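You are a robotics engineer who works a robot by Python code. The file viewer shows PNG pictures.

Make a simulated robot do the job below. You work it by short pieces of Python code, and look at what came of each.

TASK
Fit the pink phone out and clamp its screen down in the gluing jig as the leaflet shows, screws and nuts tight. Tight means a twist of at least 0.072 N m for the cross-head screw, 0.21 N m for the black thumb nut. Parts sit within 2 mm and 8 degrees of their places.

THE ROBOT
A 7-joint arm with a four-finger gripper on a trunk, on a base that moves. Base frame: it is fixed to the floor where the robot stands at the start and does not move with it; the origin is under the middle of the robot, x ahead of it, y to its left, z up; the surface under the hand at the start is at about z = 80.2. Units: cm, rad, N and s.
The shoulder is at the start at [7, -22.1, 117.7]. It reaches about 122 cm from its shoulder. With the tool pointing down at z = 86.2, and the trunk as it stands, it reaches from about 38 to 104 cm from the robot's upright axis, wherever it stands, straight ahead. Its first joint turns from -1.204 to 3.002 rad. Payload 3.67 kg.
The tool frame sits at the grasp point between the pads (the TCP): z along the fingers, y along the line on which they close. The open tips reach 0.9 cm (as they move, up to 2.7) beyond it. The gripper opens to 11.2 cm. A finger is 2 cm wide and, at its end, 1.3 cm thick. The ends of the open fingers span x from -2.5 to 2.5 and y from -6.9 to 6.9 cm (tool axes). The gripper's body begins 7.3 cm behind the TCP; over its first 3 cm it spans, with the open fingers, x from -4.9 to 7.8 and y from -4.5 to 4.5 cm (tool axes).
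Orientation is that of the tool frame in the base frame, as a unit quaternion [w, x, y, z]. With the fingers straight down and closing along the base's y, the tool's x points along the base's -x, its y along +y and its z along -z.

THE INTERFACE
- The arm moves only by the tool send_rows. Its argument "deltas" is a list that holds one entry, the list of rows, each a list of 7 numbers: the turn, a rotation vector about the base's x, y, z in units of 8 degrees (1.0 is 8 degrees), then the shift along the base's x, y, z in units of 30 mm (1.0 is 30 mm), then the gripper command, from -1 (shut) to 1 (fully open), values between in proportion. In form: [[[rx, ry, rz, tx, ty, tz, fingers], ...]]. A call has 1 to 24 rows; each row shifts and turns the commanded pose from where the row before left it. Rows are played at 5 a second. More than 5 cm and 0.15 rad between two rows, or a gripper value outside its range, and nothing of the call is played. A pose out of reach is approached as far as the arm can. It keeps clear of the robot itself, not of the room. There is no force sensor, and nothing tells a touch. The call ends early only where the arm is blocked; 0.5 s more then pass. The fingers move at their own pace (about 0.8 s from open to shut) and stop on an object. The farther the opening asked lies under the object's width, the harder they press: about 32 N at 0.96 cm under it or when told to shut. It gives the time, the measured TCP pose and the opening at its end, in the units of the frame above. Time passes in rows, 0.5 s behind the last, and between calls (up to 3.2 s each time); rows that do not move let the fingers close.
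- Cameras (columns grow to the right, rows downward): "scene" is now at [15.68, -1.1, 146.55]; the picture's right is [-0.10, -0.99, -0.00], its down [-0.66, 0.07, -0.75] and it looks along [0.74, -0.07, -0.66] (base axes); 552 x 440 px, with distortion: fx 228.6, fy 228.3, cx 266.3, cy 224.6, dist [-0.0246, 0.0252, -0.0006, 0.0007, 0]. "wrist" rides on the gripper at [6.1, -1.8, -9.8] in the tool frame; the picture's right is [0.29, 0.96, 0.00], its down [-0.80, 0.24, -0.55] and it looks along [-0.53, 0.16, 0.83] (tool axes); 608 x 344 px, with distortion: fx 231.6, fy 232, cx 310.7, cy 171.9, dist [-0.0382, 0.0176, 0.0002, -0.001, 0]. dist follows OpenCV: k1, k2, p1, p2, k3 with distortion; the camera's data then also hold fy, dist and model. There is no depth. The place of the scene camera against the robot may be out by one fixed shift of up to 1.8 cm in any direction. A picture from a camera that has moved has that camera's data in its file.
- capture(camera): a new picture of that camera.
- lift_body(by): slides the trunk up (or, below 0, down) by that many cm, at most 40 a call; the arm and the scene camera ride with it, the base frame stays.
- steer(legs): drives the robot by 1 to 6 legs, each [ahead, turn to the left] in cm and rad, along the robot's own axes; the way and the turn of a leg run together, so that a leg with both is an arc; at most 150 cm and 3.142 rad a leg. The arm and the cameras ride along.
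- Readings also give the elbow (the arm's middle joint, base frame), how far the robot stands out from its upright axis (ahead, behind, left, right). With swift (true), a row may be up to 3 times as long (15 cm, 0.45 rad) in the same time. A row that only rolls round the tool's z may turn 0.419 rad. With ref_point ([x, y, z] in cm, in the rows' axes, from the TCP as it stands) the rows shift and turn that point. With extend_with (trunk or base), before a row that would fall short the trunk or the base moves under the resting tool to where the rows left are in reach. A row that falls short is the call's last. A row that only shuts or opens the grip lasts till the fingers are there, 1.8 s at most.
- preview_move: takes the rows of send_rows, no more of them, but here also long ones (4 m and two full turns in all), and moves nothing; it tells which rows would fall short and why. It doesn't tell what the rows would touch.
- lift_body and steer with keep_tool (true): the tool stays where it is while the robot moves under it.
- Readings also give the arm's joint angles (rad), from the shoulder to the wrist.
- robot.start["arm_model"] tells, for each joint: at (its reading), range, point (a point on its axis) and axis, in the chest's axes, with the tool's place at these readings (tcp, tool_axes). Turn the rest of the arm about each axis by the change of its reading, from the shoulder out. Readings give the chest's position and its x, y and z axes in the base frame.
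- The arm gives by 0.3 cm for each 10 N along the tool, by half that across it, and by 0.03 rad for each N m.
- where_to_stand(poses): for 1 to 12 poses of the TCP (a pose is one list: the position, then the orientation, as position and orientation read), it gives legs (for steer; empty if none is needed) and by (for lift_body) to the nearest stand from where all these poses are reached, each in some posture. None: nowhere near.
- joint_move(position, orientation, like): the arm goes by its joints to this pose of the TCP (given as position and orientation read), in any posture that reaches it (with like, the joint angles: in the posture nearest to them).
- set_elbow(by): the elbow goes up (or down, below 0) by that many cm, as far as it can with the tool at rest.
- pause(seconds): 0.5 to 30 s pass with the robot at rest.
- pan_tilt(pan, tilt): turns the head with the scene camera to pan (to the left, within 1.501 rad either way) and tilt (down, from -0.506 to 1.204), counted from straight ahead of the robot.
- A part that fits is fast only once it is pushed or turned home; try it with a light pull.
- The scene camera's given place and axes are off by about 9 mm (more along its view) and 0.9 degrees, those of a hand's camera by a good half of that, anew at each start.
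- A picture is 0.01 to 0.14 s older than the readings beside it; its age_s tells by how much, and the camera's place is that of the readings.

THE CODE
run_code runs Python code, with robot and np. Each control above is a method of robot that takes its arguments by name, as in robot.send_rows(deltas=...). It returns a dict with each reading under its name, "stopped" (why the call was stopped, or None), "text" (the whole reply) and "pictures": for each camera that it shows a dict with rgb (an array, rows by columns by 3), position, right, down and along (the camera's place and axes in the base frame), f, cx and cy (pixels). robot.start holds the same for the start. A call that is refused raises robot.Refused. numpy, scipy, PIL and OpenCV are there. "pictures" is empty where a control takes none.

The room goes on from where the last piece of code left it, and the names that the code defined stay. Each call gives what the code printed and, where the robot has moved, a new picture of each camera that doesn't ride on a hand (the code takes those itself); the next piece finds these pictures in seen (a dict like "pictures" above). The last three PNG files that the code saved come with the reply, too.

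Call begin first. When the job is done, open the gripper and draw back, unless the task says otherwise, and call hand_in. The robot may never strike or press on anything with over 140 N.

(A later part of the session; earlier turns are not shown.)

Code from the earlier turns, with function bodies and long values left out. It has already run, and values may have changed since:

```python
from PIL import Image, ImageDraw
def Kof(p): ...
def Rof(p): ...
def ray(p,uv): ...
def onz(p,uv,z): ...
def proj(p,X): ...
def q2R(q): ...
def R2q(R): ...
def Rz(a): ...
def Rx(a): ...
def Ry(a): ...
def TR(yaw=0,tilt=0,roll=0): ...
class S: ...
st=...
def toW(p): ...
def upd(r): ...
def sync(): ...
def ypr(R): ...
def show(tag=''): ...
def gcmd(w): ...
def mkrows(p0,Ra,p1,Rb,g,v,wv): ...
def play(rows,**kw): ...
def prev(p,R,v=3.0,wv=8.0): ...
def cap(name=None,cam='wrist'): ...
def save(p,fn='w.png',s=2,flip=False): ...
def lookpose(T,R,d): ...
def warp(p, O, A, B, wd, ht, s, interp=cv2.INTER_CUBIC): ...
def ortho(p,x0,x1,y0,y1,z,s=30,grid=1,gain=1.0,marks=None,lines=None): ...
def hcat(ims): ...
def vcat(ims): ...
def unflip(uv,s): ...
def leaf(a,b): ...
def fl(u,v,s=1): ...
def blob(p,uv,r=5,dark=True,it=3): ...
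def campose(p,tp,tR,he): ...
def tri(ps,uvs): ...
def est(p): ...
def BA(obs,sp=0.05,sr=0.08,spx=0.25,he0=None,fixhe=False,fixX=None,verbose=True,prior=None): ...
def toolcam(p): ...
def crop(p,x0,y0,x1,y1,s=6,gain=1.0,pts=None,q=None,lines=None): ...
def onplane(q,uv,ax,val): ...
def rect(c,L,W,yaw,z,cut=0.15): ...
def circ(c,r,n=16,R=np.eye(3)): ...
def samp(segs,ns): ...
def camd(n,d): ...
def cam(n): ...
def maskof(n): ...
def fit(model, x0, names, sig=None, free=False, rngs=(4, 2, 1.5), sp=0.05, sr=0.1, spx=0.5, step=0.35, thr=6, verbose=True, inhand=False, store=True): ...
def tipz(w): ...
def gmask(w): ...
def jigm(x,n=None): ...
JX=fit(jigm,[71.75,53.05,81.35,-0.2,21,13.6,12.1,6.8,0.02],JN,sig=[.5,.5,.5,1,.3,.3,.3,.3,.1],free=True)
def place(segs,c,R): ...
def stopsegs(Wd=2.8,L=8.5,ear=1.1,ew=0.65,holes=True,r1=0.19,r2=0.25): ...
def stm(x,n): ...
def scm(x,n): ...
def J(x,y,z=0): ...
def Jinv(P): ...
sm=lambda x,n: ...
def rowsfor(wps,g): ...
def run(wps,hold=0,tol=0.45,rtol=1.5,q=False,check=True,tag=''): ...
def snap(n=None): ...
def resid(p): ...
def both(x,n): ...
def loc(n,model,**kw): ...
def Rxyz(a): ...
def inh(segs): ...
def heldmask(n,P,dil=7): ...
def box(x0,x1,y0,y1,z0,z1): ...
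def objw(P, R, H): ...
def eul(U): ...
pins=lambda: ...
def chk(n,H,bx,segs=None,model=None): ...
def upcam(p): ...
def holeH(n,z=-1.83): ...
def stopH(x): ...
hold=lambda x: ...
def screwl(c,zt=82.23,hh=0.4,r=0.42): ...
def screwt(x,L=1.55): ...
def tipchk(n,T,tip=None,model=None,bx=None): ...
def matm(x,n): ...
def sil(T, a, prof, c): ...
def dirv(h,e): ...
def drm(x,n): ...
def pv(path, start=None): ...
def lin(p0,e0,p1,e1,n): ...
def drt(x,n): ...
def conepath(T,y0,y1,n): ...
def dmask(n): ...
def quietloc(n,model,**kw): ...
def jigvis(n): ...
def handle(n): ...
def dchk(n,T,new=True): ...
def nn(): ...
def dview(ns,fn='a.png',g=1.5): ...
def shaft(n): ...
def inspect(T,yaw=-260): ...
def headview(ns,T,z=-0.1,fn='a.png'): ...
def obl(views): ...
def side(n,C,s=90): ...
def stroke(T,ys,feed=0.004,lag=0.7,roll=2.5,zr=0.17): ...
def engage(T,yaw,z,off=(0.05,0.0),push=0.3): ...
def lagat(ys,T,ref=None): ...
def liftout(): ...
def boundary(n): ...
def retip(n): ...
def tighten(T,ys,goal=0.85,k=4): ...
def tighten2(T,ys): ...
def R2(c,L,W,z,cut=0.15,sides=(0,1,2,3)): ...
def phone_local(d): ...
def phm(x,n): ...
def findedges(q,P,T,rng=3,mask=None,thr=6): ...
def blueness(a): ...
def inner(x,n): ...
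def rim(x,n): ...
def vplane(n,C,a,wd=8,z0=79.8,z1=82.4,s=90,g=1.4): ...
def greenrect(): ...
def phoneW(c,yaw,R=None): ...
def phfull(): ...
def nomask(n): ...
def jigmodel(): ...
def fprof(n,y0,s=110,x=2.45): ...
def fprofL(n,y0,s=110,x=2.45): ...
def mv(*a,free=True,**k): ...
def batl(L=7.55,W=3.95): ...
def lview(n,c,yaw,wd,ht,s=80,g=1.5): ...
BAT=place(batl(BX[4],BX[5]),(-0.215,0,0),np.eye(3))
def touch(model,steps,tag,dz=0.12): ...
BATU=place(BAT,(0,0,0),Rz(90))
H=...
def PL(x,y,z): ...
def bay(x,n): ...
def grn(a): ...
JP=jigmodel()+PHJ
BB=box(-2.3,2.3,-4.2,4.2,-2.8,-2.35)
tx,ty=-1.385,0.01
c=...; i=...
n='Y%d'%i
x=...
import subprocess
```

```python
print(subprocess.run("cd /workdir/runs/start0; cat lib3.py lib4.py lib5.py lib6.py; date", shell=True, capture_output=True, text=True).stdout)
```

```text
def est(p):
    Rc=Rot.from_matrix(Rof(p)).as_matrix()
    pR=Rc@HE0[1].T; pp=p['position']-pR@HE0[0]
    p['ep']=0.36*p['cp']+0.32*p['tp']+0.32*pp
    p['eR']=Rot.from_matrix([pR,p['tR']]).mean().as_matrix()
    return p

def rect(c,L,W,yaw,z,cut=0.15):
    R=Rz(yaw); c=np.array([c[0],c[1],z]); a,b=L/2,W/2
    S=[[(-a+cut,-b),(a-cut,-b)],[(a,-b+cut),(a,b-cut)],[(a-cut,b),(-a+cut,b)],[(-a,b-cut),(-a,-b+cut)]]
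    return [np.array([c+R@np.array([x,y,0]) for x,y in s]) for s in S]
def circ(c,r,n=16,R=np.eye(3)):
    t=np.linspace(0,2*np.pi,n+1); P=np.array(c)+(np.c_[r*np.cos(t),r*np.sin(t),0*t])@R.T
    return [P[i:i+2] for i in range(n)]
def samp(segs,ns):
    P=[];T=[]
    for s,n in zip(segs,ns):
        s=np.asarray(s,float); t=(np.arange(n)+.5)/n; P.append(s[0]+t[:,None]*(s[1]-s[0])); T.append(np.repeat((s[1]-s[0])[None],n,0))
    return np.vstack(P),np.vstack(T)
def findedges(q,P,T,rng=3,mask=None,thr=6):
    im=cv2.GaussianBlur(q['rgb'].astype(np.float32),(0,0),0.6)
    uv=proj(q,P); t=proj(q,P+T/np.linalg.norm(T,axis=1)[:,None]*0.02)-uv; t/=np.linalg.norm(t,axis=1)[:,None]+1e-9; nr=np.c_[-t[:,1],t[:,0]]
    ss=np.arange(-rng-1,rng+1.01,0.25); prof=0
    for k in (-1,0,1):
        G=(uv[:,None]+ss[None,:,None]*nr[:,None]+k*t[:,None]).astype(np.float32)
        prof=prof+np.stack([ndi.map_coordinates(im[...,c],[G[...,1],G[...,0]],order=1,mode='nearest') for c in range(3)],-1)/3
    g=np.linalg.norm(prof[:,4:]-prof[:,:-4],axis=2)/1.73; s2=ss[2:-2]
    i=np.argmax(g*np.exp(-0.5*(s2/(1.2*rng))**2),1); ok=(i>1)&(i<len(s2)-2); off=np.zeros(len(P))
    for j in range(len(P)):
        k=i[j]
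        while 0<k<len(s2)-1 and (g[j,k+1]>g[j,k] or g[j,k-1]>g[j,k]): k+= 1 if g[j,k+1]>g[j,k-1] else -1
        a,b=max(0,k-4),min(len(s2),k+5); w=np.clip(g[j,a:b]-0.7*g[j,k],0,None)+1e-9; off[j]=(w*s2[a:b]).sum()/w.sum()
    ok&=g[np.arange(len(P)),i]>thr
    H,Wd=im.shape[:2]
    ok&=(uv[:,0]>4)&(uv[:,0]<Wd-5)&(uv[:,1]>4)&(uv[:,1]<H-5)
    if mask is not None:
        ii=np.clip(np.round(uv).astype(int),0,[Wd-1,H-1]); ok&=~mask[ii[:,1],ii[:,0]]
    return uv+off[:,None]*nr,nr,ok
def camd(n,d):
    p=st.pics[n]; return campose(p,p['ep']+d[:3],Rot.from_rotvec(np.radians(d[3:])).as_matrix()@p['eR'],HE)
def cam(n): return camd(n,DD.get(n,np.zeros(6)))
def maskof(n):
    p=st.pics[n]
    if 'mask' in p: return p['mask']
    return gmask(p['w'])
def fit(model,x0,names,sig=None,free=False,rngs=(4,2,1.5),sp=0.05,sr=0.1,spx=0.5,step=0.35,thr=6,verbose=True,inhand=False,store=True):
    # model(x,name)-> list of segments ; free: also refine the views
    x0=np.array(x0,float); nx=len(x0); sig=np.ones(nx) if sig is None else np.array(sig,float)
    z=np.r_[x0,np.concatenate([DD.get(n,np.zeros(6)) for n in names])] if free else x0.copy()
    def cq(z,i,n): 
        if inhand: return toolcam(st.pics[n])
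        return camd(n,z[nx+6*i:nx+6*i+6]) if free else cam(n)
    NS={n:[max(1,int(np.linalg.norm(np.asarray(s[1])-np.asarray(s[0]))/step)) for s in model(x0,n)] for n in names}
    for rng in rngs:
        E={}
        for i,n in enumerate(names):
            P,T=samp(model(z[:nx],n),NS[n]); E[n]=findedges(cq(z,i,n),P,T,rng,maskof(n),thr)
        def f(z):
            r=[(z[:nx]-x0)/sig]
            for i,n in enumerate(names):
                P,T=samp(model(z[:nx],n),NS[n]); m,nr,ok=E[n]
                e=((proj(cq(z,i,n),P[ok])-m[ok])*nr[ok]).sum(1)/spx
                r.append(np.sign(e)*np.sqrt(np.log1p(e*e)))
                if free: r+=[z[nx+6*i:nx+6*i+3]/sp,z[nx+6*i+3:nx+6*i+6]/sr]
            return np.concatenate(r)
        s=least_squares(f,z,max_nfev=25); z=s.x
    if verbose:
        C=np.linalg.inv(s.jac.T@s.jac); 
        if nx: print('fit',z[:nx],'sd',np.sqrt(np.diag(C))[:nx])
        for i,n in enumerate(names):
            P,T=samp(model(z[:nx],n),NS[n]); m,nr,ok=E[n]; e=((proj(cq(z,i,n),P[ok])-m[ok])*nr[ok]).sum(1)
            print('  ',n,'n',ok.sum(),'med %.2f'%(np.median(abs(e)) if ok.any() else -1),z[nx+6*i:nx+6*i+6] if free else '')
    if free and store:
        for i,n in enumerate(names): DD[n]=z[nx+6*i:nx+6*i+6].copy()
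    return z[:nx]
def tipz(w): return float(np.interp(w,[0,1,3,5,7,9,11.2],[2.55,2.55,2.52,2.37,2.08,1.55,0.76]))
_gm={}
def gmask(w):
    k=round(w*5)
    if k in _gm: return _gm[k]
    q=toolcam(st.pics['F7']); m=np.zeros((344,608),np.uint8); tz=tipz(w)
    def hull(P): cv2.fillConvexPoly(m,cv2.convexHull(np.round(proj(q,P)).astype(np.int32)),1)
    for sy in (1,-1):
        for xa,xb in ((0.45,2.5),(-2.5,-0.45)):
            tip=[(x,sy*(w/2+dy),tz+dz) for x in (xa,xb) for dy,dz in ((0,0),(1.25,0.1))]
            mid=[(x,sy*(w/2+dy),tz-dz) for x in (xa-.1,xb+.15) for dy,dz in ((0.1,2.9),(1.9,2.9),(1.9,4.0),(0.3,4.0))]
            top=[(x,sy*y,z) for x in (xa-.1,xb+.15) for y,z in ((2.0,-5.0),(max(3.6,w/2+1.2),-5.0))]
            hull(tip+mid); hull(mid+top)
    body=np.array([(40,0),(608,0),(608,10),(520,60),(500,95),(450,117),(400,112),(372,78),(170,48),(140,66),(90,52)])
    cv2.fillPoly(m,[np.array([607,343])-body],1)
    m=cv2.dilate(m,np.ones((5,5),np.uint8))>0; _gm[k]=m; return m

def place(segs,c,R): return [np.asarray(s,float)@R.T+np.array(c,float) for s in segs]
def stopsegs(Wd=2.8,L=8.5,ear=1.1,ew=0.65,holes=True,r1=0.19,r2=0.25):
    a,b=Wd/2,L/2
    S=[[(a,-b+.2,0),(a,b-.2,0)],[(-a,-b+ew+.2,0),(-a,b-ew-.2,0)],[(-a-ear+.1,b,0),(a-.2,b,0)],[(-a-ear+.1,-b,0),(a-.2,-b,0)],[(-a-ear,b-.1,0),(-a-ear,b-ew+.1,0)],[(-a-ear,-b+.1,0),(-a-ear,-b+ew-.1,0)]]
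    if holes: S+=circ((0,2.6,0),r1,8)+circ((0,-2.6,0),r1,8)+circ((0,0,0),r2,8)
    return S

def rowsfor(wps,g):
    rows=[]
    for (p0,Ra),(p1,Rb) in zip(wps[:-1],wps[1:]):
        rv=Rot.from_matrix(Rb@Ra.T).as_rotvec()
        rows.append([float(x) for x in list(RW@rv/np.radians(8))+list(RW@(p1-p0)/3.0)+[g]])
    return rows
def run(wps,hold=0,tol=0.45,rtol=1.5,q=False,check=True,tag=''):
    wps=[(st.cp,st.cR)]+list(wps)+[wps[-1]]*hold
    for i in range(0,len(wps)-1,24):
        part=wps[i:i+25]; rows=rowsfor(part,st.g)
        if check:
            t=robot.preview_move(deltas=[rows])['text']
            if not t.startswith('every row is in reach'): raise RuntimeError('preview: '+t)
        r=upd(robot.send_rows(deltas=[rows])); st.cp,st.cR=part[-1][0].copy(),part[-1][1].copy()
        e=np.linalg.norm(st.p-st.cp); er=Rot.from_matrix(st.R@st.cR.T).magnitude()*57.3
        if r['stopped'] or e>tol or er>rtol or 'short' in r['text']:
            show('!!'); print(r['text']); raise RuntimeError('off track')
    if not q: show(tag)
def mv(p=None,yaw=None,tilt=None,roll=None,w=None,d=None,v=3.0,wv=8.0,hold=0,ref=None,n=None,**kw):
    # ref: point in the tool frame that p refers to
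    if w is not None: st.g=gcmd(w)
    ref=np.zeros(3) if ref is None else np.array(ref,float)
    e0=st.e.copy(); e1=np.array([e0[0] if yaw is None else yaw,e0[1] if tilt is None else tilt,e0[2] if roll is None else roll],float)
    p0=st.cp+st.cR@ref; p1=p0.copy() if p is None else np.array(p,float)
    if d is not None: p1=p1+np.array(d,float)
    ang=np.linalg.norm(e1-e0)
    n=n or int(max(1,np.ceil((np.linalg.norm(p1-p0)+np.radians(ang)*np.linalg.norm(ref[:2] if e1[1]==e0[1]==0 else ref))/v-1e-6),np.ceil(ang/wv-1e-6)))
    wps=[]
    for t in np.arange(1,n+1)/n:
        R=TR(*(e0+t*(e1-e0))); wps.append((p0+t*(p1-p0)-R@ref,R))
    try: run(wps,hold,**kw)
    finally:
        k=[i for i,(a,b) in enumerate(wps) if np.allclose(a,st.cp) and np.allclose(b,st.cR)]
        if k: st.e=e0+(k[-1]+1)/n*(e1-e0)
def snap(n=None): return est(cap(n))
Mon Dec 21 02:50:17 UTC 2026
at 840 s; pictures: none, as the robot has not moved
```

```python
import inspect
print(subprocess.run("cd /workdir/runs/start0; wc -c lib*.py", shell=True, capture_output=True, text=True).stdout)
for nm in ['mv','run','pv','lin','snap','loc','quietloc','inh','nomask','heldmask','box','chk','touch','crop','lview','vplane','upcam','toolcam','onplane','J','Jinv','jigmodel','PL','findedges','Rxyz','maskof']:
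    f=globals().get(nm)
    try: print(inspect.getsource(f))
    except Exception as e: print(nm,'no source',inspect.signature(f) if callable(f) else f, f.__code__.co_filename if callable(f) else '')
```

```text
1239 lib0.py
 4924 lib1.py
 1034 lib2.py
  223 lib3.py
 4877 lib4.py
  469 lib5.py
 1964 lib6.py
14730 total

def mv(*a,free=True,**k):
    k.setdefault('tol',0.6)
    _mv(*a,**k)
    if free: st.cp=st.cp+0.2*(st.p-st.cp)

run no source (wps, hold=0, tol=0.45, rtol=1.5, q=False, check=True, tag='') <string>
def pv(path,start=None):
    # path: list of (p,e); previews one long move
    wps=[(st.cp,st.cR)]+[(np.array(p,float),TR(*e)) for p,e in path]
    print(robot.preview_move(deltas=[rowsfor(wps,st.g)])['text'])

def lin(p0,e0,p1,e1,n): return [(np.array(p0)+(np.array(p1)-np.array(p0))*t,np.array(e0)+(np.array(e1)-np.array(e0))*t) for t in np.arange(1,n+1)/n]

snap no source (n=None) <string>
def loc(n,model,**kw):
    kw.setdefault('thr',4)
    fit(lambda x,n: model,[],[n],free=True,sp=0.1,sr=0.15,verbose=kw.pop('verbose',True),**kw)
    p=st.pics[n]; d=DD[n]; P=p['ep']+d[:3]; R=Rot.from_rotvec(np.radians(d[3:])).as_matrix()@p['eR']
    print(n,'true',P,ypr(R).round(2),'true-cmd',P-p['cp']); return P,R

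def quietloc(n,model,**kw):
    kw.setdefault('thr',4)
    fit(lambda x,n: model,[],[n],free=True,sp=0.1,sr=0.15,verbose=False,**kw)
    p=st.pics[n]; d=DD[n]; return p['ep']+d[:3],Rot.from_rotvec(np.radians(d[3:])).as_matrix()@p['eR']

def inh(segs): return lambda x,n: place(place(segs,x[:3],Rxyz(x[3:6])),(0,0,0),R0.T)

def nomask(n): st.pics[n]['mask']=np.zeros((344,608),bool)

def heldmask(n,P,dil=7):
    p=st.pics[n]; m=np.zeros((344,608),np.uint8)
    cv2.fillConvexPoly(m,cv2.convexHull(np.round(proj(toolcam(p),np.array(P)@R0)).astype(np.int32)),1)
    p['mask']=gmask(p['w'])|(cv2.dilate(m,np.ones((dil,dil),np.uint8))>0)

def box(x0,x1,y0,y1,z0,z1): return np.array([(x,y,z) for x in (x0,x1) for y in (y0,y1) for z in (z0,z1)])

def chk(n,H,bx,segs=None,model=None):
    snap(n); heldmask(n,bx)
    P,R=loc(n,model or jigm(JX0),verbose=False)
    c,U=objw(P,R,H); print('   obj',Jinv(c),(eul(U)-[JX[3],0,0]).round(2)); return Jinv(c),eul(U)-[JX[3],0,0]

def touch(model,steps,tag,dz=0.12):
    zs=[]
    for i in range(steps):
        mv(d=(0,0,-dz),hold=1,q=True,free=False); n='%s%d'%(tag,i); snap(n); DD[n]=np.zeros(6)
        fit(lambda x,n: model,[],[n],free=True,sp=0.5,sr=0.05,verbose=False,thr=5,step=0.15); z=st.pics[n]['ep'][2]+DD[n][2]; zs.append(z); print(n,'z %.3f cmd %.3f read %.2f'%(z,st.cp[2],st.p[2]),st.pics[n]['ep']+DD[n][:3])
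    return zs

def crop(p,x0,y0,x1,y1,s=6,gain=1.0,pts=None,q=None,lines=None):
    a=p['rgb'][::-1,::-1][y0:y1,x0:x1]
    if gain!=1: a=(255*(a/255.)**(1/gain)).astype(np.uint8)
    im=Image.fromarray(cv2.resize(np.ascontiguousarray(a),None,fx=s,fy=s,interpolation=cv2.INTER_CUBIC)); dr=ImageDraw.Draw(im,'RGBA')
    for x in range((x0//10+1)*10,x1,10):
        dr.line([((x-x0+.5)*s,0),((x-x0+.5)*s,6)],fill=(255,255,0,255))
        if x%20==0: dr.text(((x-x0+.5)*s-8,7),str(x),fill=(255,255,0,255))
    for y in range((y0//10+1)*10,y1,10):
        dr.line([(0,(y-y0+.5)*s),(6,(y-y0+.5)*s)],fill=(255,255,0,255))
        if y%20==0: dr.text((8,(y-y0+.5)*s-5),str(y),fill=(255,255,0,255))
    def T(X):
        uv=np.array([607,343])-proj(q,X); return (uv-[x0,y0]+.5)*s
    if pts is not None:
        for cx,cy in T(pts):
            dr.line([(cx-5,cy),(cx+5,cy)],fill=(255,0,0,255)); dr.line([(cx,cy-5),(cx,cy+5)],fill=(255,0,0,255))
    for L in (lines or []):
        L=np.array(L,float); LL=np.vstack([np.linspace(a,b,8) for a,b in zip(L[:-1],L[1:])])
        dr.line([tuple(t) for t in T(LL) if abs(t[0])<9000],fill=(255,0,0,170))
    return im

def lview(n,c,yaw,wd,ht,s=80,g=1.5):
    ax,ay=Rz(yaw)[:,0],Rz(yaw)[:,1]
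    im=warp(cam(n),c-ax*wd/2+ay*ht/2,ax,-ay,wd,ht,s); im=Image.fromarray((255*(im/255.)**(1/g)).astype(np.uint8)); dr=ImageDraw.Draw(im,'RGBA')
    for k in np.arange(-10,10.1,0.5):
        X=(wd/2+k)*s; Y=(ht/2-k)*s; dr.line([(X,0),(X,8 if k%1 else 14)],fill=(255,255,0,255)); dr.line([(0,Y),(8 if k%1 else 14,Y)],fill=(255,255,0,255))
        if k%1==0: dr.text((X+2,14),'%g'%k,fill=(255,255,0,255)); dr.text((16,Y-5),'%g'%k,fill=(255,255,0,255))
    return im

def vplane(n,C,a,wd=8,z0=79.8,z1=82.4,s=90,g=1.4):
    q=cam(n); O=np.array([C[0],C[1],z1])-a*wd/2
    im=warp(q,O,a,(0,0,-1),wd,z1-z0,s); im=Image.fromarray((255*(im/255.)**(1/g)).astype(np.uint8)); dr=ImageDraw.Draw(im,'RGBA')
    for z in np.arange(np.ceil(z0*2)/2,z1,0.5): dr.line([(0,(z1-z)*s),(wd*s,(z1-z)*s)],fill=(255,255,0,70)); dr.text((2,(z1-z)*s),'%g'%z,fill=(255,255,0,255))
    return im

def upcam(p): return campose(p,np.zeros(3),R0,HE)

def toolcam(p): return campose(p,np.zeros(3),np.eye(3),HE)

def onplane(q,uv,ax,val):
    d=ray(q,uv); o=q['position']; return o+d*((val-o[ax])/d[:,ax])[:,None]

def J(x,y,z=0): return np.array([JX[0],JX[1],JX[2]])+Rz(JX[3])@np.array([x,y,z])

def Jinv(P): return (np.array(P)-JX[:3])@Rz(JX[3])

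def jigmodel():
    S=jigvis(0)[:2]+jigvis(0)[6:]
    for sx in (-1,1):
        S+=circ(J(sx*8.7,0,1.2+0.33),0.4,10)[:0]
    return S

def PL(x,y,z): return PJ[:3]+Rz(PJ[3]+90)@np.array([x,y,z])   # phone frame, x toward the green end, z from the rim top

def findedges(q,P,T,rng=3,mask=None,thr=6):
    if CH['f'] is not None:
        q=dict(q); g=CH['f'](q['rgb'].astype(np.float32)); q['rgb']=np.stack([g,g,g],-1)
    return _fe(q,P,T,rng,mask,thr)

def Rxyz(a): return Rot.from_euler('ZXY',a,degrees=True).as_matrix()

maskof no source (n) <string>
at 840 s; pictures: none, as the robot has not moved
```

```python
show(); print(st.e, sorted(st.pics.keys()))
p=snap('S0'); save(p,'w.png',2,True)
s=cap('S0s','scene'); save(s,'s.png',2)
crop(st.pics['P3'],0,0,608,344,2).save('a.png')
```

```text
p [70.969 51.926 88.04 ] err [-0.025 -0.059  0.032] ypr [-30.   -9.8   0.1] rerr [ 0.25 -0.02  0.02] w 8.94 j [ 1.74  0.84  0.87  1.96  1.66  1.   -1.61] t 839.9 
[-30. -10.   0.] ['A1', 'A2', 'A3', 'A4', 'A5', 'A6', 'A7', 'B1', 'B2', 'B3', 'B4', 'B5', 'B6', 'B7', 'B8', 'C1', 'C2', 'C3', 'C4', 'C5', 'C6', 'C7', 'C8', 'D0', 'D1', 'D2', 'D3', 'D4', 'D5', 'E0', 'E1', 'E10', 'E100', 'E101', 'E102', 'E103', 'E104', 'E105', 'E106', 'E107', 'E108', 'E109', 'E11', 'E110', 'E111', 'E112', 'E113', 'E114', 'E115', 'E116', 'E117', 'E118', 'E119', 'E12', 'E120', 'E121', 'E122', 'E123', 'E124', 'E125', 'E126', 'E127', 'E128', 'E129', 'E13', 'E130', 'E131', 'E132', 'E133', 'E134', 'E135', 'E136', 'E137', 'E138', 'E139', 'E14', 'E140', 'E141', 'E142', 'E143', 'E144', 'E145', 'E146', 'E147', 'E148', 'E149', 'E15', 'E150', 'E151', 'E152', 'E153', 'E154', 'E155', 'E156', 'E157', 'E158', 'E159', 'E16', 'E160', 'E161', 'E162', 'E163', 'E164', 'E165', 'E166', 'E167', 'E168', 'E169', 'E17', 'E170', 'E171',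 'E172', 'E173', 'E174', 'E175', 'E176', 'E177', 'E178', 'E179', 'E18', 'E180', 'E181', 'E182', 'E183', 'E184', 'E185', 'E186', 'E187', 'E188', 'E189', 'E19', 'E190', 'E191', 'E192', 'E193', 'E194', 'E195', 'E196', 'E197', 'E198', 'E199', 'E2', 'E20', 'E200', 'E201', 'E202', 'E203', 'E204', 'E205', 'E206', 'E207', 'E208', 'E209', 'E21', 'E210', 'E211', 'E212', 'E213', 'E214', 'E215', 'E22', 'E220', 'E221', 'E222', 'E223', 'E224', 'E23', 'E24', 'E25', 'E26', 'E28', 'E29', 'E3', 'E30', 'E31', 'E32', 'E33', 'E34', 'E35', 'E36', 'E37', 'E38', 'E39', 'E4', 'E40', 'E41', 'E42', 'E43', 'E44', 'E45', 'E46', 'E47', 'E48', 'E49', 'E5', 'E50', 'E51', 'E52', 'E53', 'E54', 'E55', 'E56', 'E57', 'E58', 'E59', 'E6', 'E60', 'E61', 'E62', 'E63', 'E64', 'E65', 'E66', 'E67', 'E68', 'E69', 'E7', 'E70', 'E71', 'E72', 'E73', 'E74', 'E75', 'E76', 'E77', 'E78', 'E79', 'E8', 'E80', 'E81', 'E82', 'E83', 'E84', 'E85', 'E86', 'E87', 'E88', 'E89', 'E9', 'E90', 'E91', 'E92', 'E93', 'E94', 'E95', 'E96', 'E97', 'E98', 'E99', 'F0', 'F1', 'F3', 'F7', 'G0', 'G1', 'G10', 'G11', 'G12', 'G13', 'G14', 'G15', 'G2', 'G3', 'G4', 'G5', 'G6', 'G7', 'G8', 'G9', 'J1', 'J2', 'J3', 'J4', 'J5', 'J6', 'J7', 'J8', 'K0', 'K1', 'K2', 'K3', 'K4', 'K5', 'K6', 'K7', 'L0', 'L1', 'L2', 'L3', 'L4', 'L5', 'L6', 'L7', 'L8', 'P0', 'P1', 'P2', 'P3', 'P4', 'P5', 'P6', 'P7', 'Q0', 'Q1', 'Q2', 'Q3', 'Q4', 'Q5', 'Q6', 'Q7', 'Q8', 'Q9', 'S1', 'S10', 'S11', 'S12', 'S13', 'S14', 'S15', 'S16', 'S17', 'S18', 'S19', 'S2', 'S20', 'S21', 'S22', 'S23', 'S24', 'S25', 'S26', 'S27', 'S28', 'S29', 'S3', 'S30', 'S31', 'S32', 'S33', 'S4', 'S5', 'S6', 'S7', 'S8', 'S9', 'SC1', 'SC2', 'SC3', 'U0', 'U1', 'U2', 'U3', 'U4', 'U5', 'U6', 'V0', 'V1', 'V2', 'V3', 'V4', 'V5', 'W0', 'W1', 'W2', 'W3', 'W4', 'W5', 'X0', 'X1', 'X2', 'X3', 'X4', 'X5', 'X6', 'X7', 'Y0',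 'Y1', 'Y11', 'Y12', 'Y13', 'Y2', 'Y3', 'Y4', 'Y5', 'Y6', 'Y7', 'Y8', 'Yt0', 'Yt1', 'Yt2', 'Yt3', 'Yt4', 's1']
at 840 s; pictures: w.png, s.png, a.png
```

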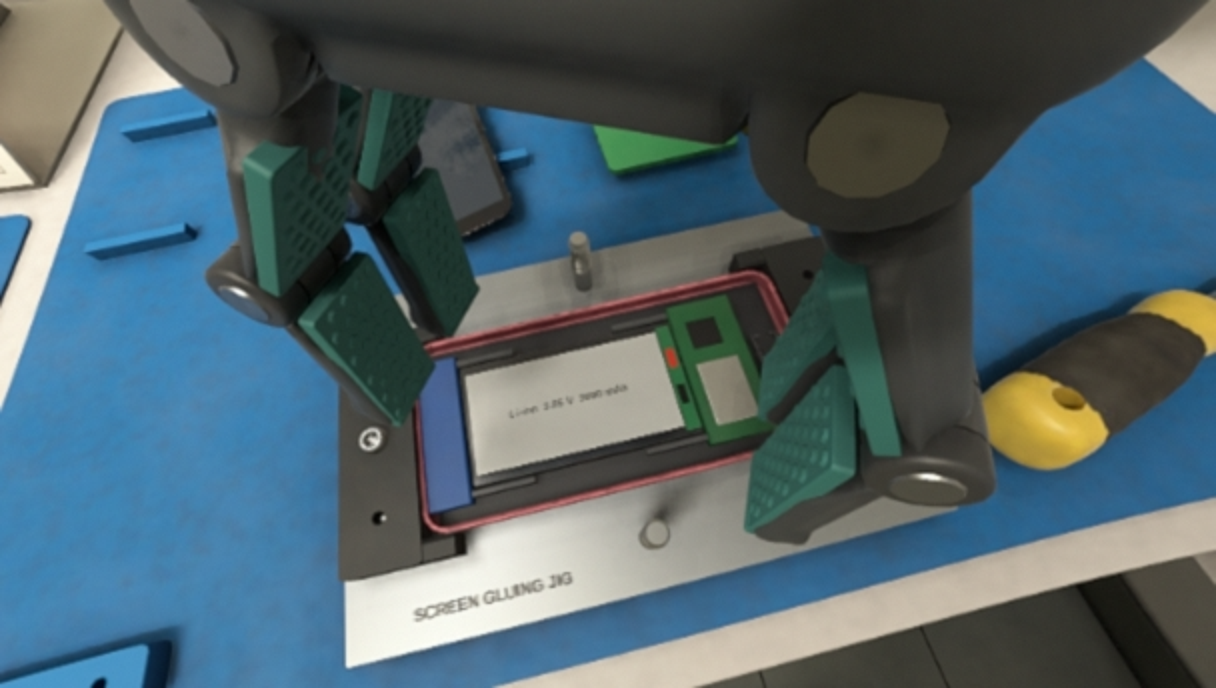

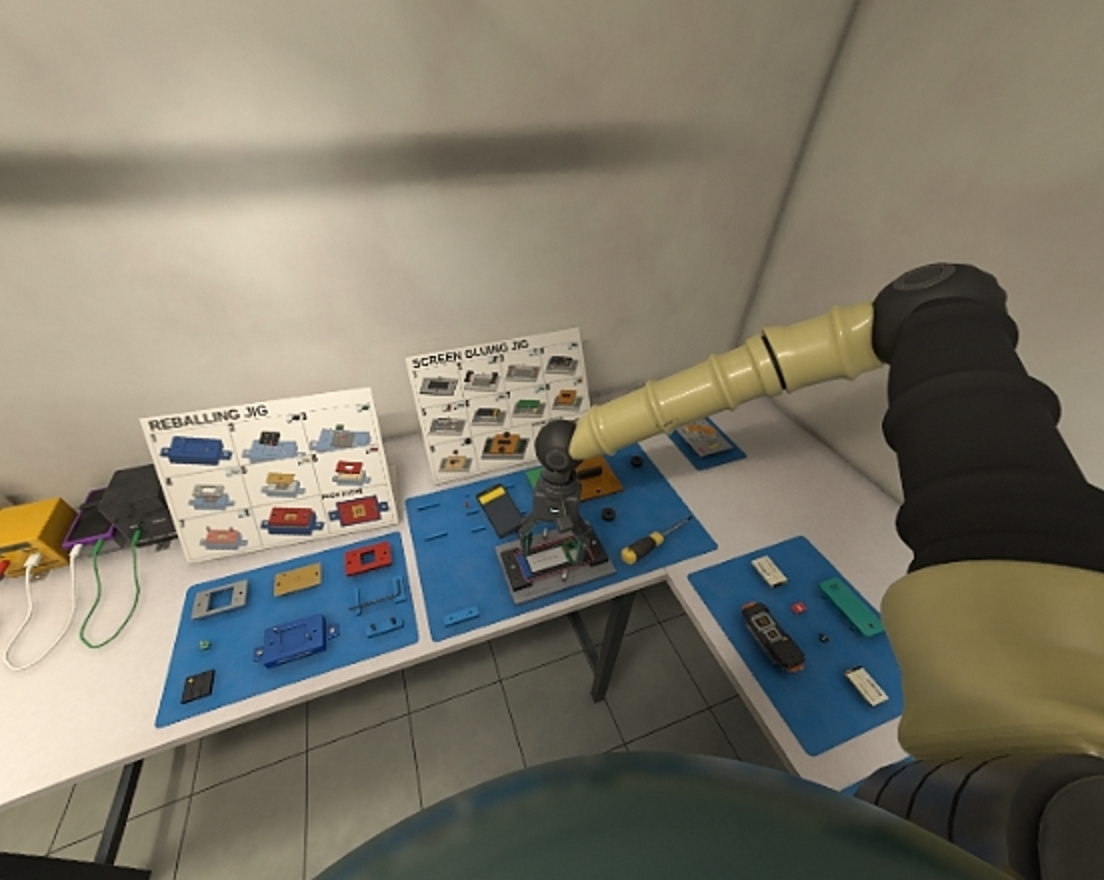

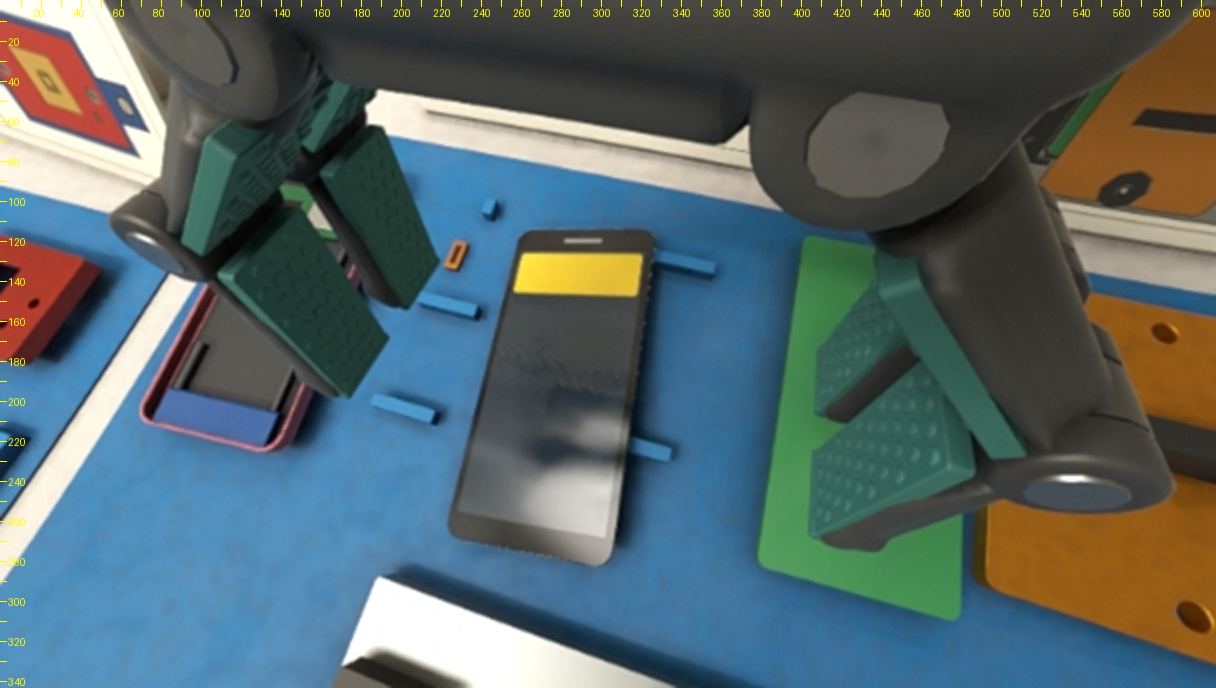

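```python
ims=[]
for n in ['L0','L1','L2','L3','L4','L5','L6','L7','L8']:
    a=st.pics[n]['rgb'][::-1,::-1].copy(); im=Image.fromarray(a); ImageDraw.Draw(im).text((5,5),n,fill=(255,0,0)); ims.append(im)
vcat([hcat(ims[:3]),hcat(ims[3:6]),hcat(ims[6:])]).save('a.png')
```

```text
at 840 s; pictures: a.png
```

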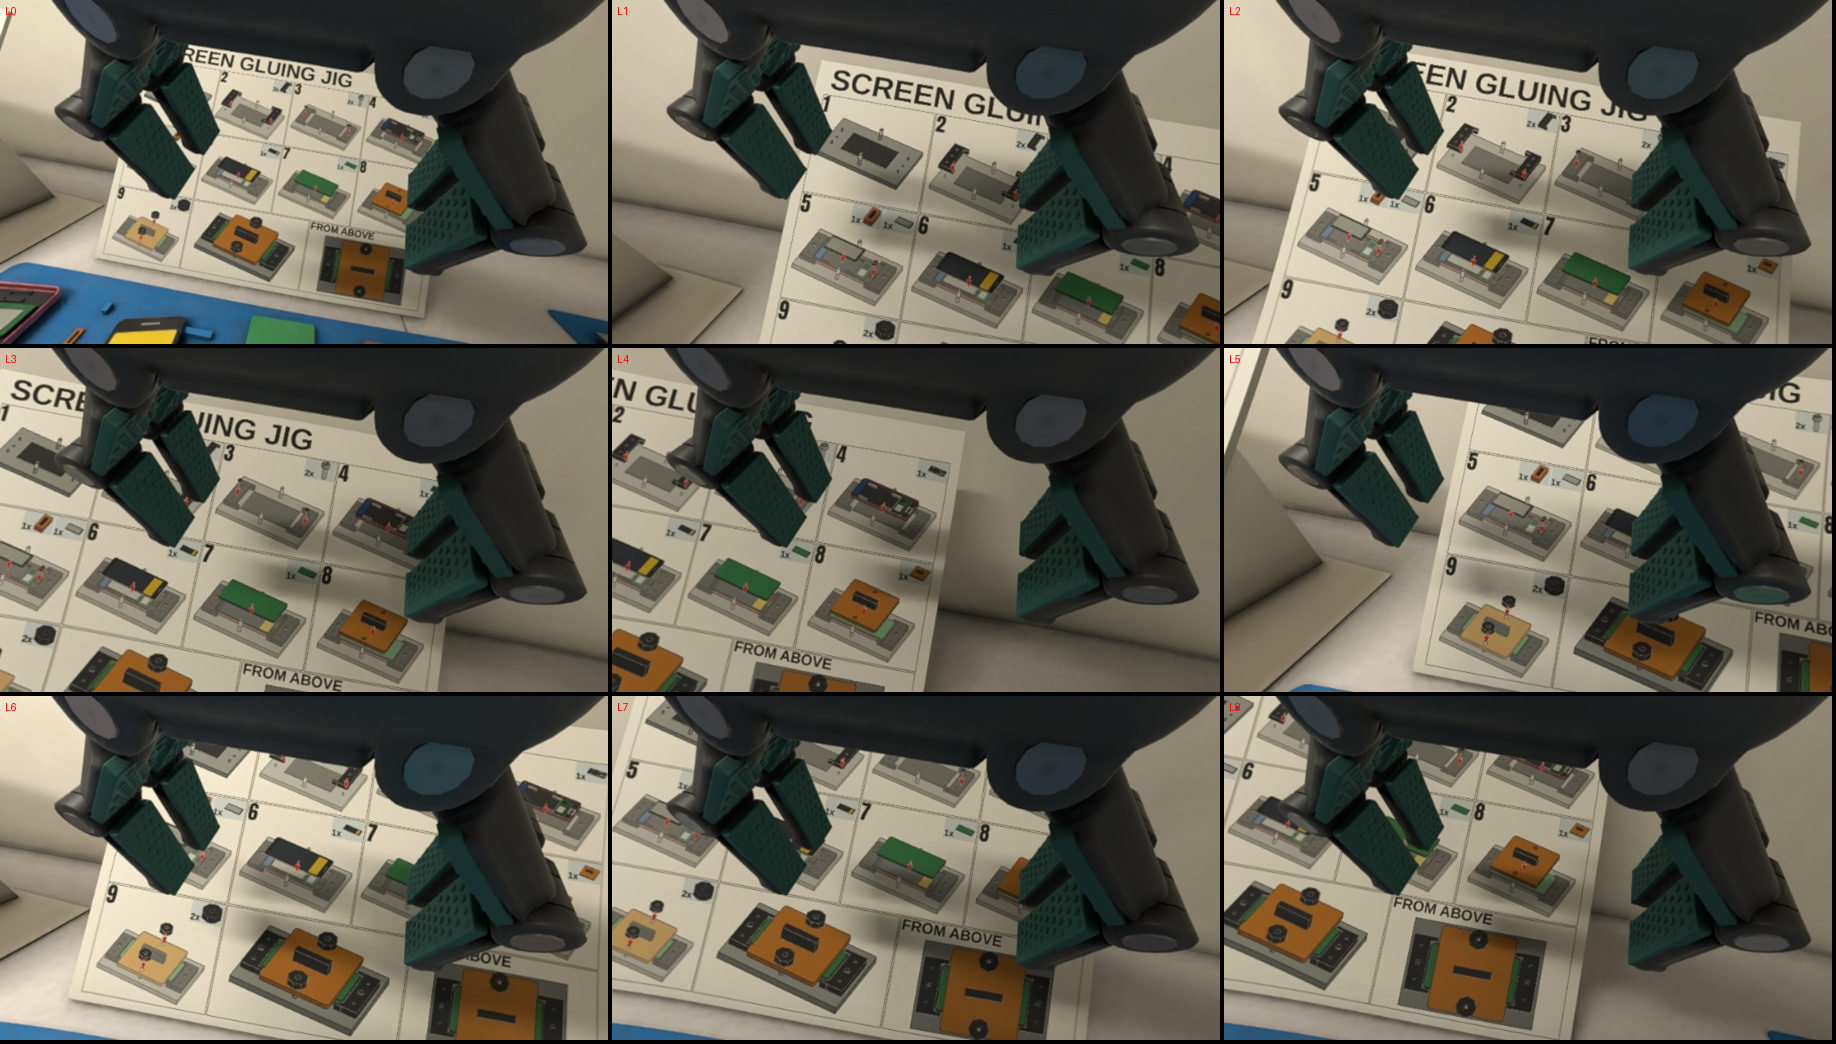

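```python
a=crop(st.pics['L1'],170,190,330,320,6,1.3); b=crop(st.pics['L5'],220,95,380,225,6,1.3)
hcat([a,b]).save('a.png')
ims=[]
for n in ['Y13','Y12','Y11','Y0','Y1','Y2','S0','W5','W4']:
    try:
        ims.append(ortho(cam(n),76,81,50.5,55.5,81.85,90,1,1.6))
    except Exception as e: print(n,e)
vcat([hcat(ims[:5]),hcat(ims[5:])]).save('b.png')
```

```text
at 840 s; pictures: a.png
```

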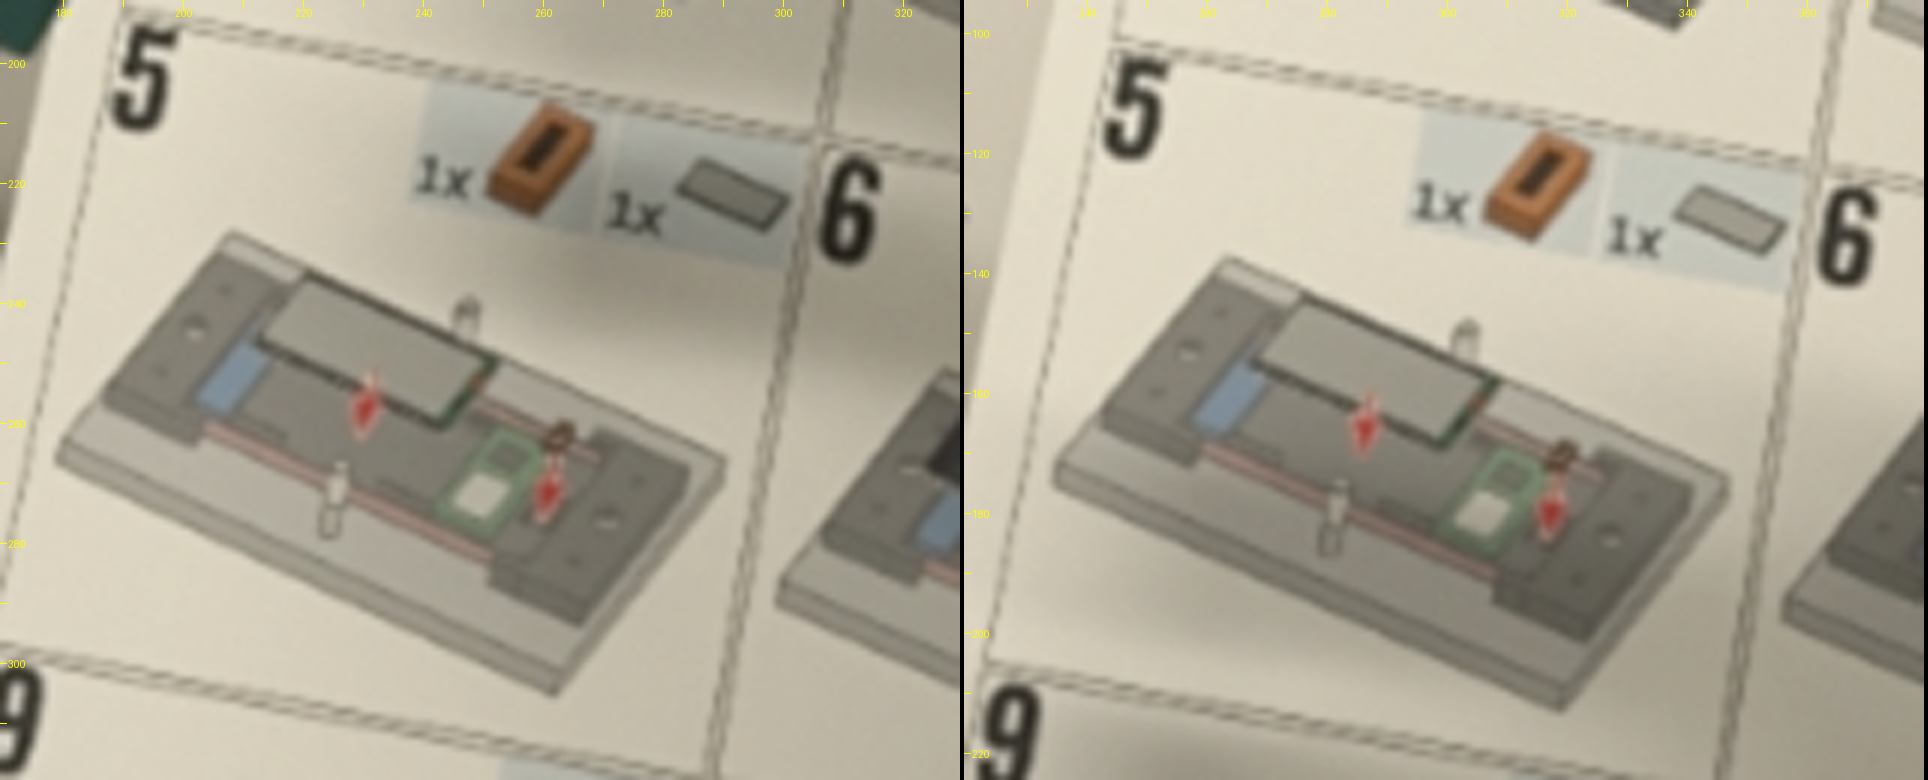

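View /workdir/runs/start0/b.png

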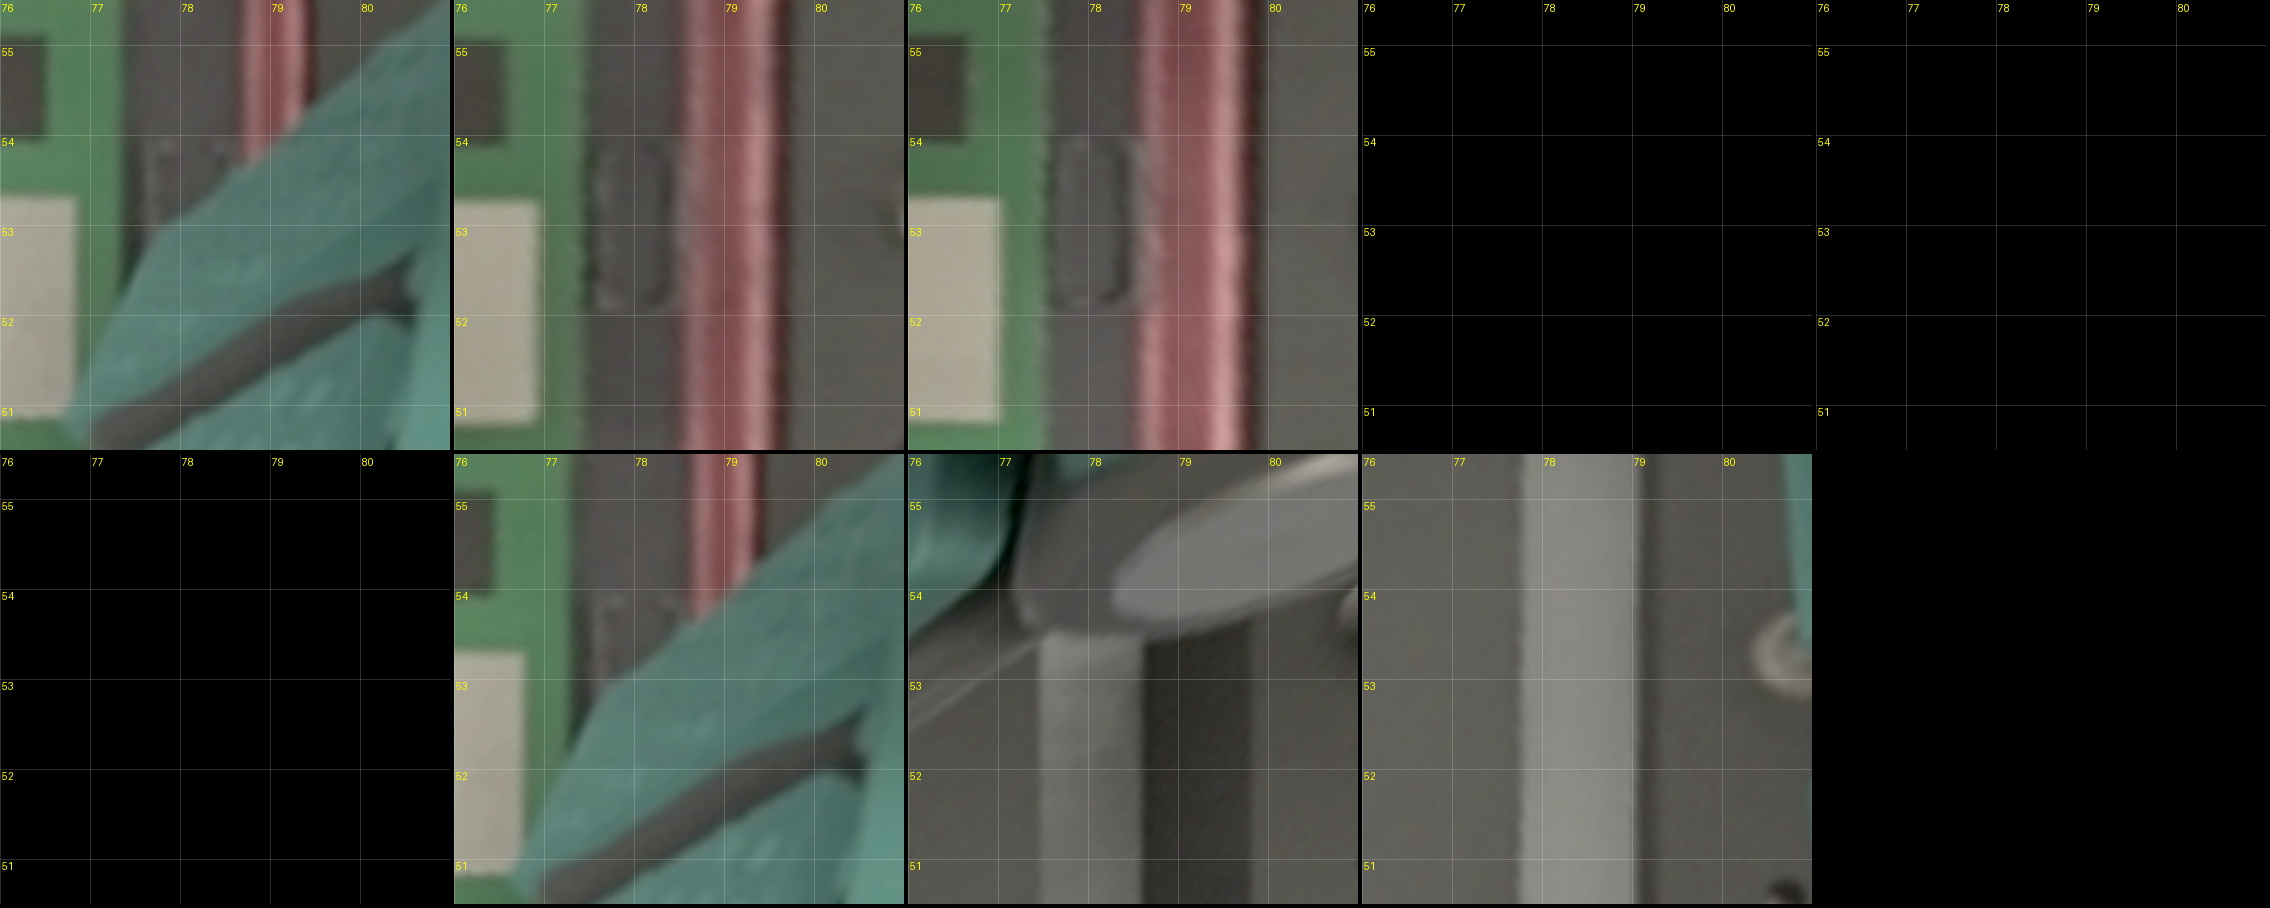

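```python
mv((72,53,94),yaw=-30,tilt=0,w=3.0)
mv((74,53,94),yaw=-270,tilt=0,wv=8)
mv((76,53,90),tilt=14,hold=1)
p=snap('Z0'); P,R=loc('Z0',JP); save(p,'w.png',2,True)
```

```text
p [72.05  52.915 94.04 ] err [ 0.05  -0.085  0.04 ] ypr [-30.    0.1  -0.1] rerr [ 0.03 -0.16 -0.  ] w 2.98 j [ 1.86  0.87  0.86  2.06  1.5   1.06 -1.46] t 841.0 
 p [74.004 52.84  94.06 ] err [ 0.004 -0.16   0.06 ] ypr [89.8  0.3 -0.5] rerr [ 0.47  0.35 -0.22] w 2.98 j [1.76 0.94 0.97 2.06 1.45 1.12 2.69] t 847.8 
 p [76.008 52.92  90.   ] err [ 0.008 -0.08  -0.   ] ypr [89.8 14.2  0.1] rerr [-0.13  0.19 -0.13] w 2.98 j [1.68 1.06 0.99 2.   1.58 0.92 2.45] t 848.9 
   Z0 n 102 med 0.11 [-0.046  0.053 -0.02   0.128  0.115 -0.031]
Z0 true [75.997 53.006 89.978] [89.83 14.25 -0.07] true-cmd [-0.004  0.022 -0.022]
at 849 s; pictures: scene, w.png
```

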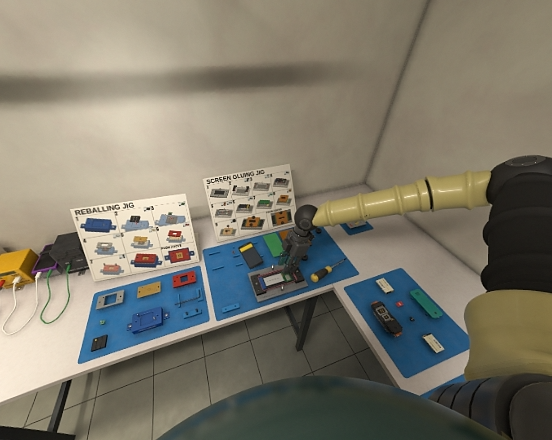

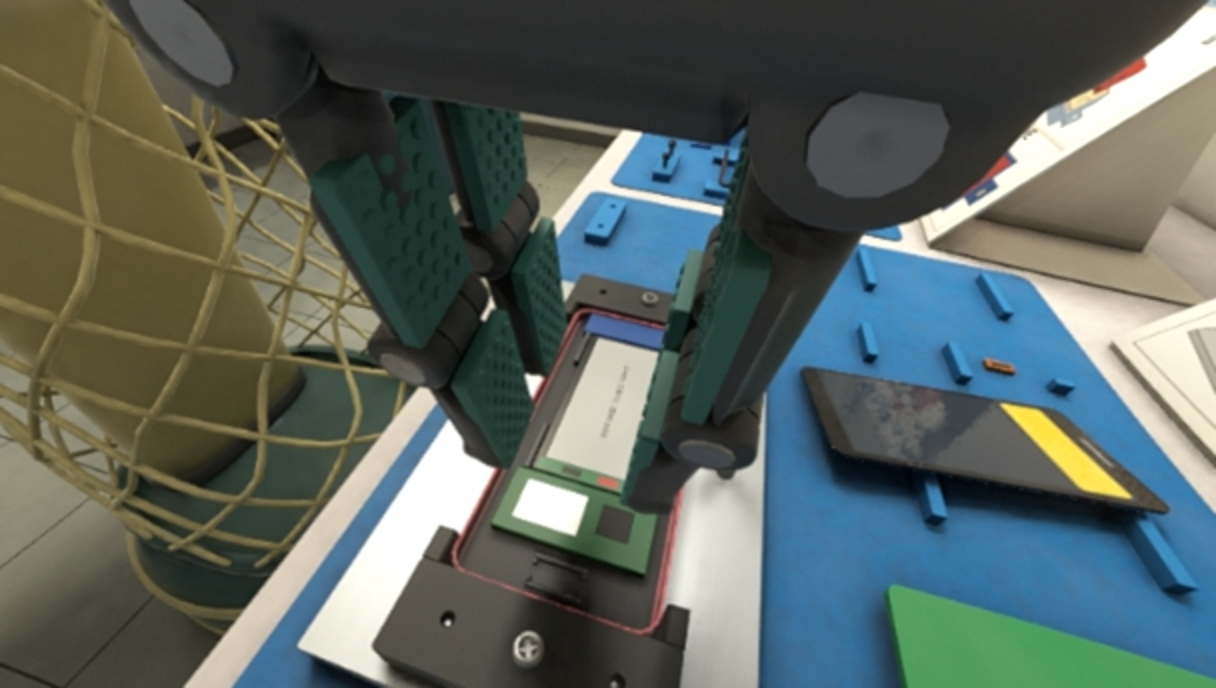

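```python
mv((74.5,53,86.8),hold=1); snap('Z1'); loc('Z1',JP)
mv((73,53.5,86.5),tilt=-8,hold=1); snap('Z2'); loc('Z2',JP)
mv((77,53.5,86.8),tilt=-8,w=4,hold=2); snap('Z3'); loc('Z3',JP)
hcat([ortho(cam(n),76.5,80,51,55,81.85,120,0.5,1.7) for n in ['Z0','Z1','Z2','Z3']]).save('a.png')
hcat([crop(st.pics[n],200,170,380,344,3,1.6) for n in ['Z1','Z2','Z3']]).save('b.png')
```

```text
p [74.341 52.952 86.88 ] err [-0.159 -0.048  0.08 ] ypr [89.8 14.2  0.1] rerr [-0.13  0.19 -0.13] w 2.98 j [1.64 1.01 0.98 1.98 1.54 0.86 2.49] t 849.8 
   Z1 n 88 med 0.08 [ 0.113  0.067 -0.062  0.141  0.039 -0.012]
Z1 true [74.577 53.059 86.793] [89.83 14.23 -0.12] true-cmd [ 0.109  0.069 -0.023]
 p [73.024 53.268 86.43 ] err [ 0.024 -0.232 -0.07 ] ypr [89.8 -7.5 -0.4] rerr [ 0.42  0.45 -0.19] w 2.98 j [1.71 0.81 0.9  1.99 1.35 1.13 2.8 ] t 851.1 
   Z2 n 94 med 0.08 [ 0.035  0.083 -0.001  0.157  0.059  0.053]
Z2 true [73.1   53.524 86.48 ] [89.84 -7.5  -0.59] true-cmd [ 0.095  0.071 -0.006]
 p [76.922 53.515 86.96 ] err [-0.078  0.015  0.16 ] ypr [89.9 -7.8 -0.3] rerr [ 0.25  0.25 -0.09] w 4.0 j [1.73 0.88 0.87 2.   1.35 1.13 2.74] t 851.9 
   Z3 n 79 med 0.09 [ 0.004  0.07  -0.027  0.12   0.023  0.021]
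Z3 true [77.012 53.579 86.841] [89.92 -7.7  -0.43] true-cmd [0.027 0.076 0.009]
at 852 s; pictures: scene, a.png, b.png
```

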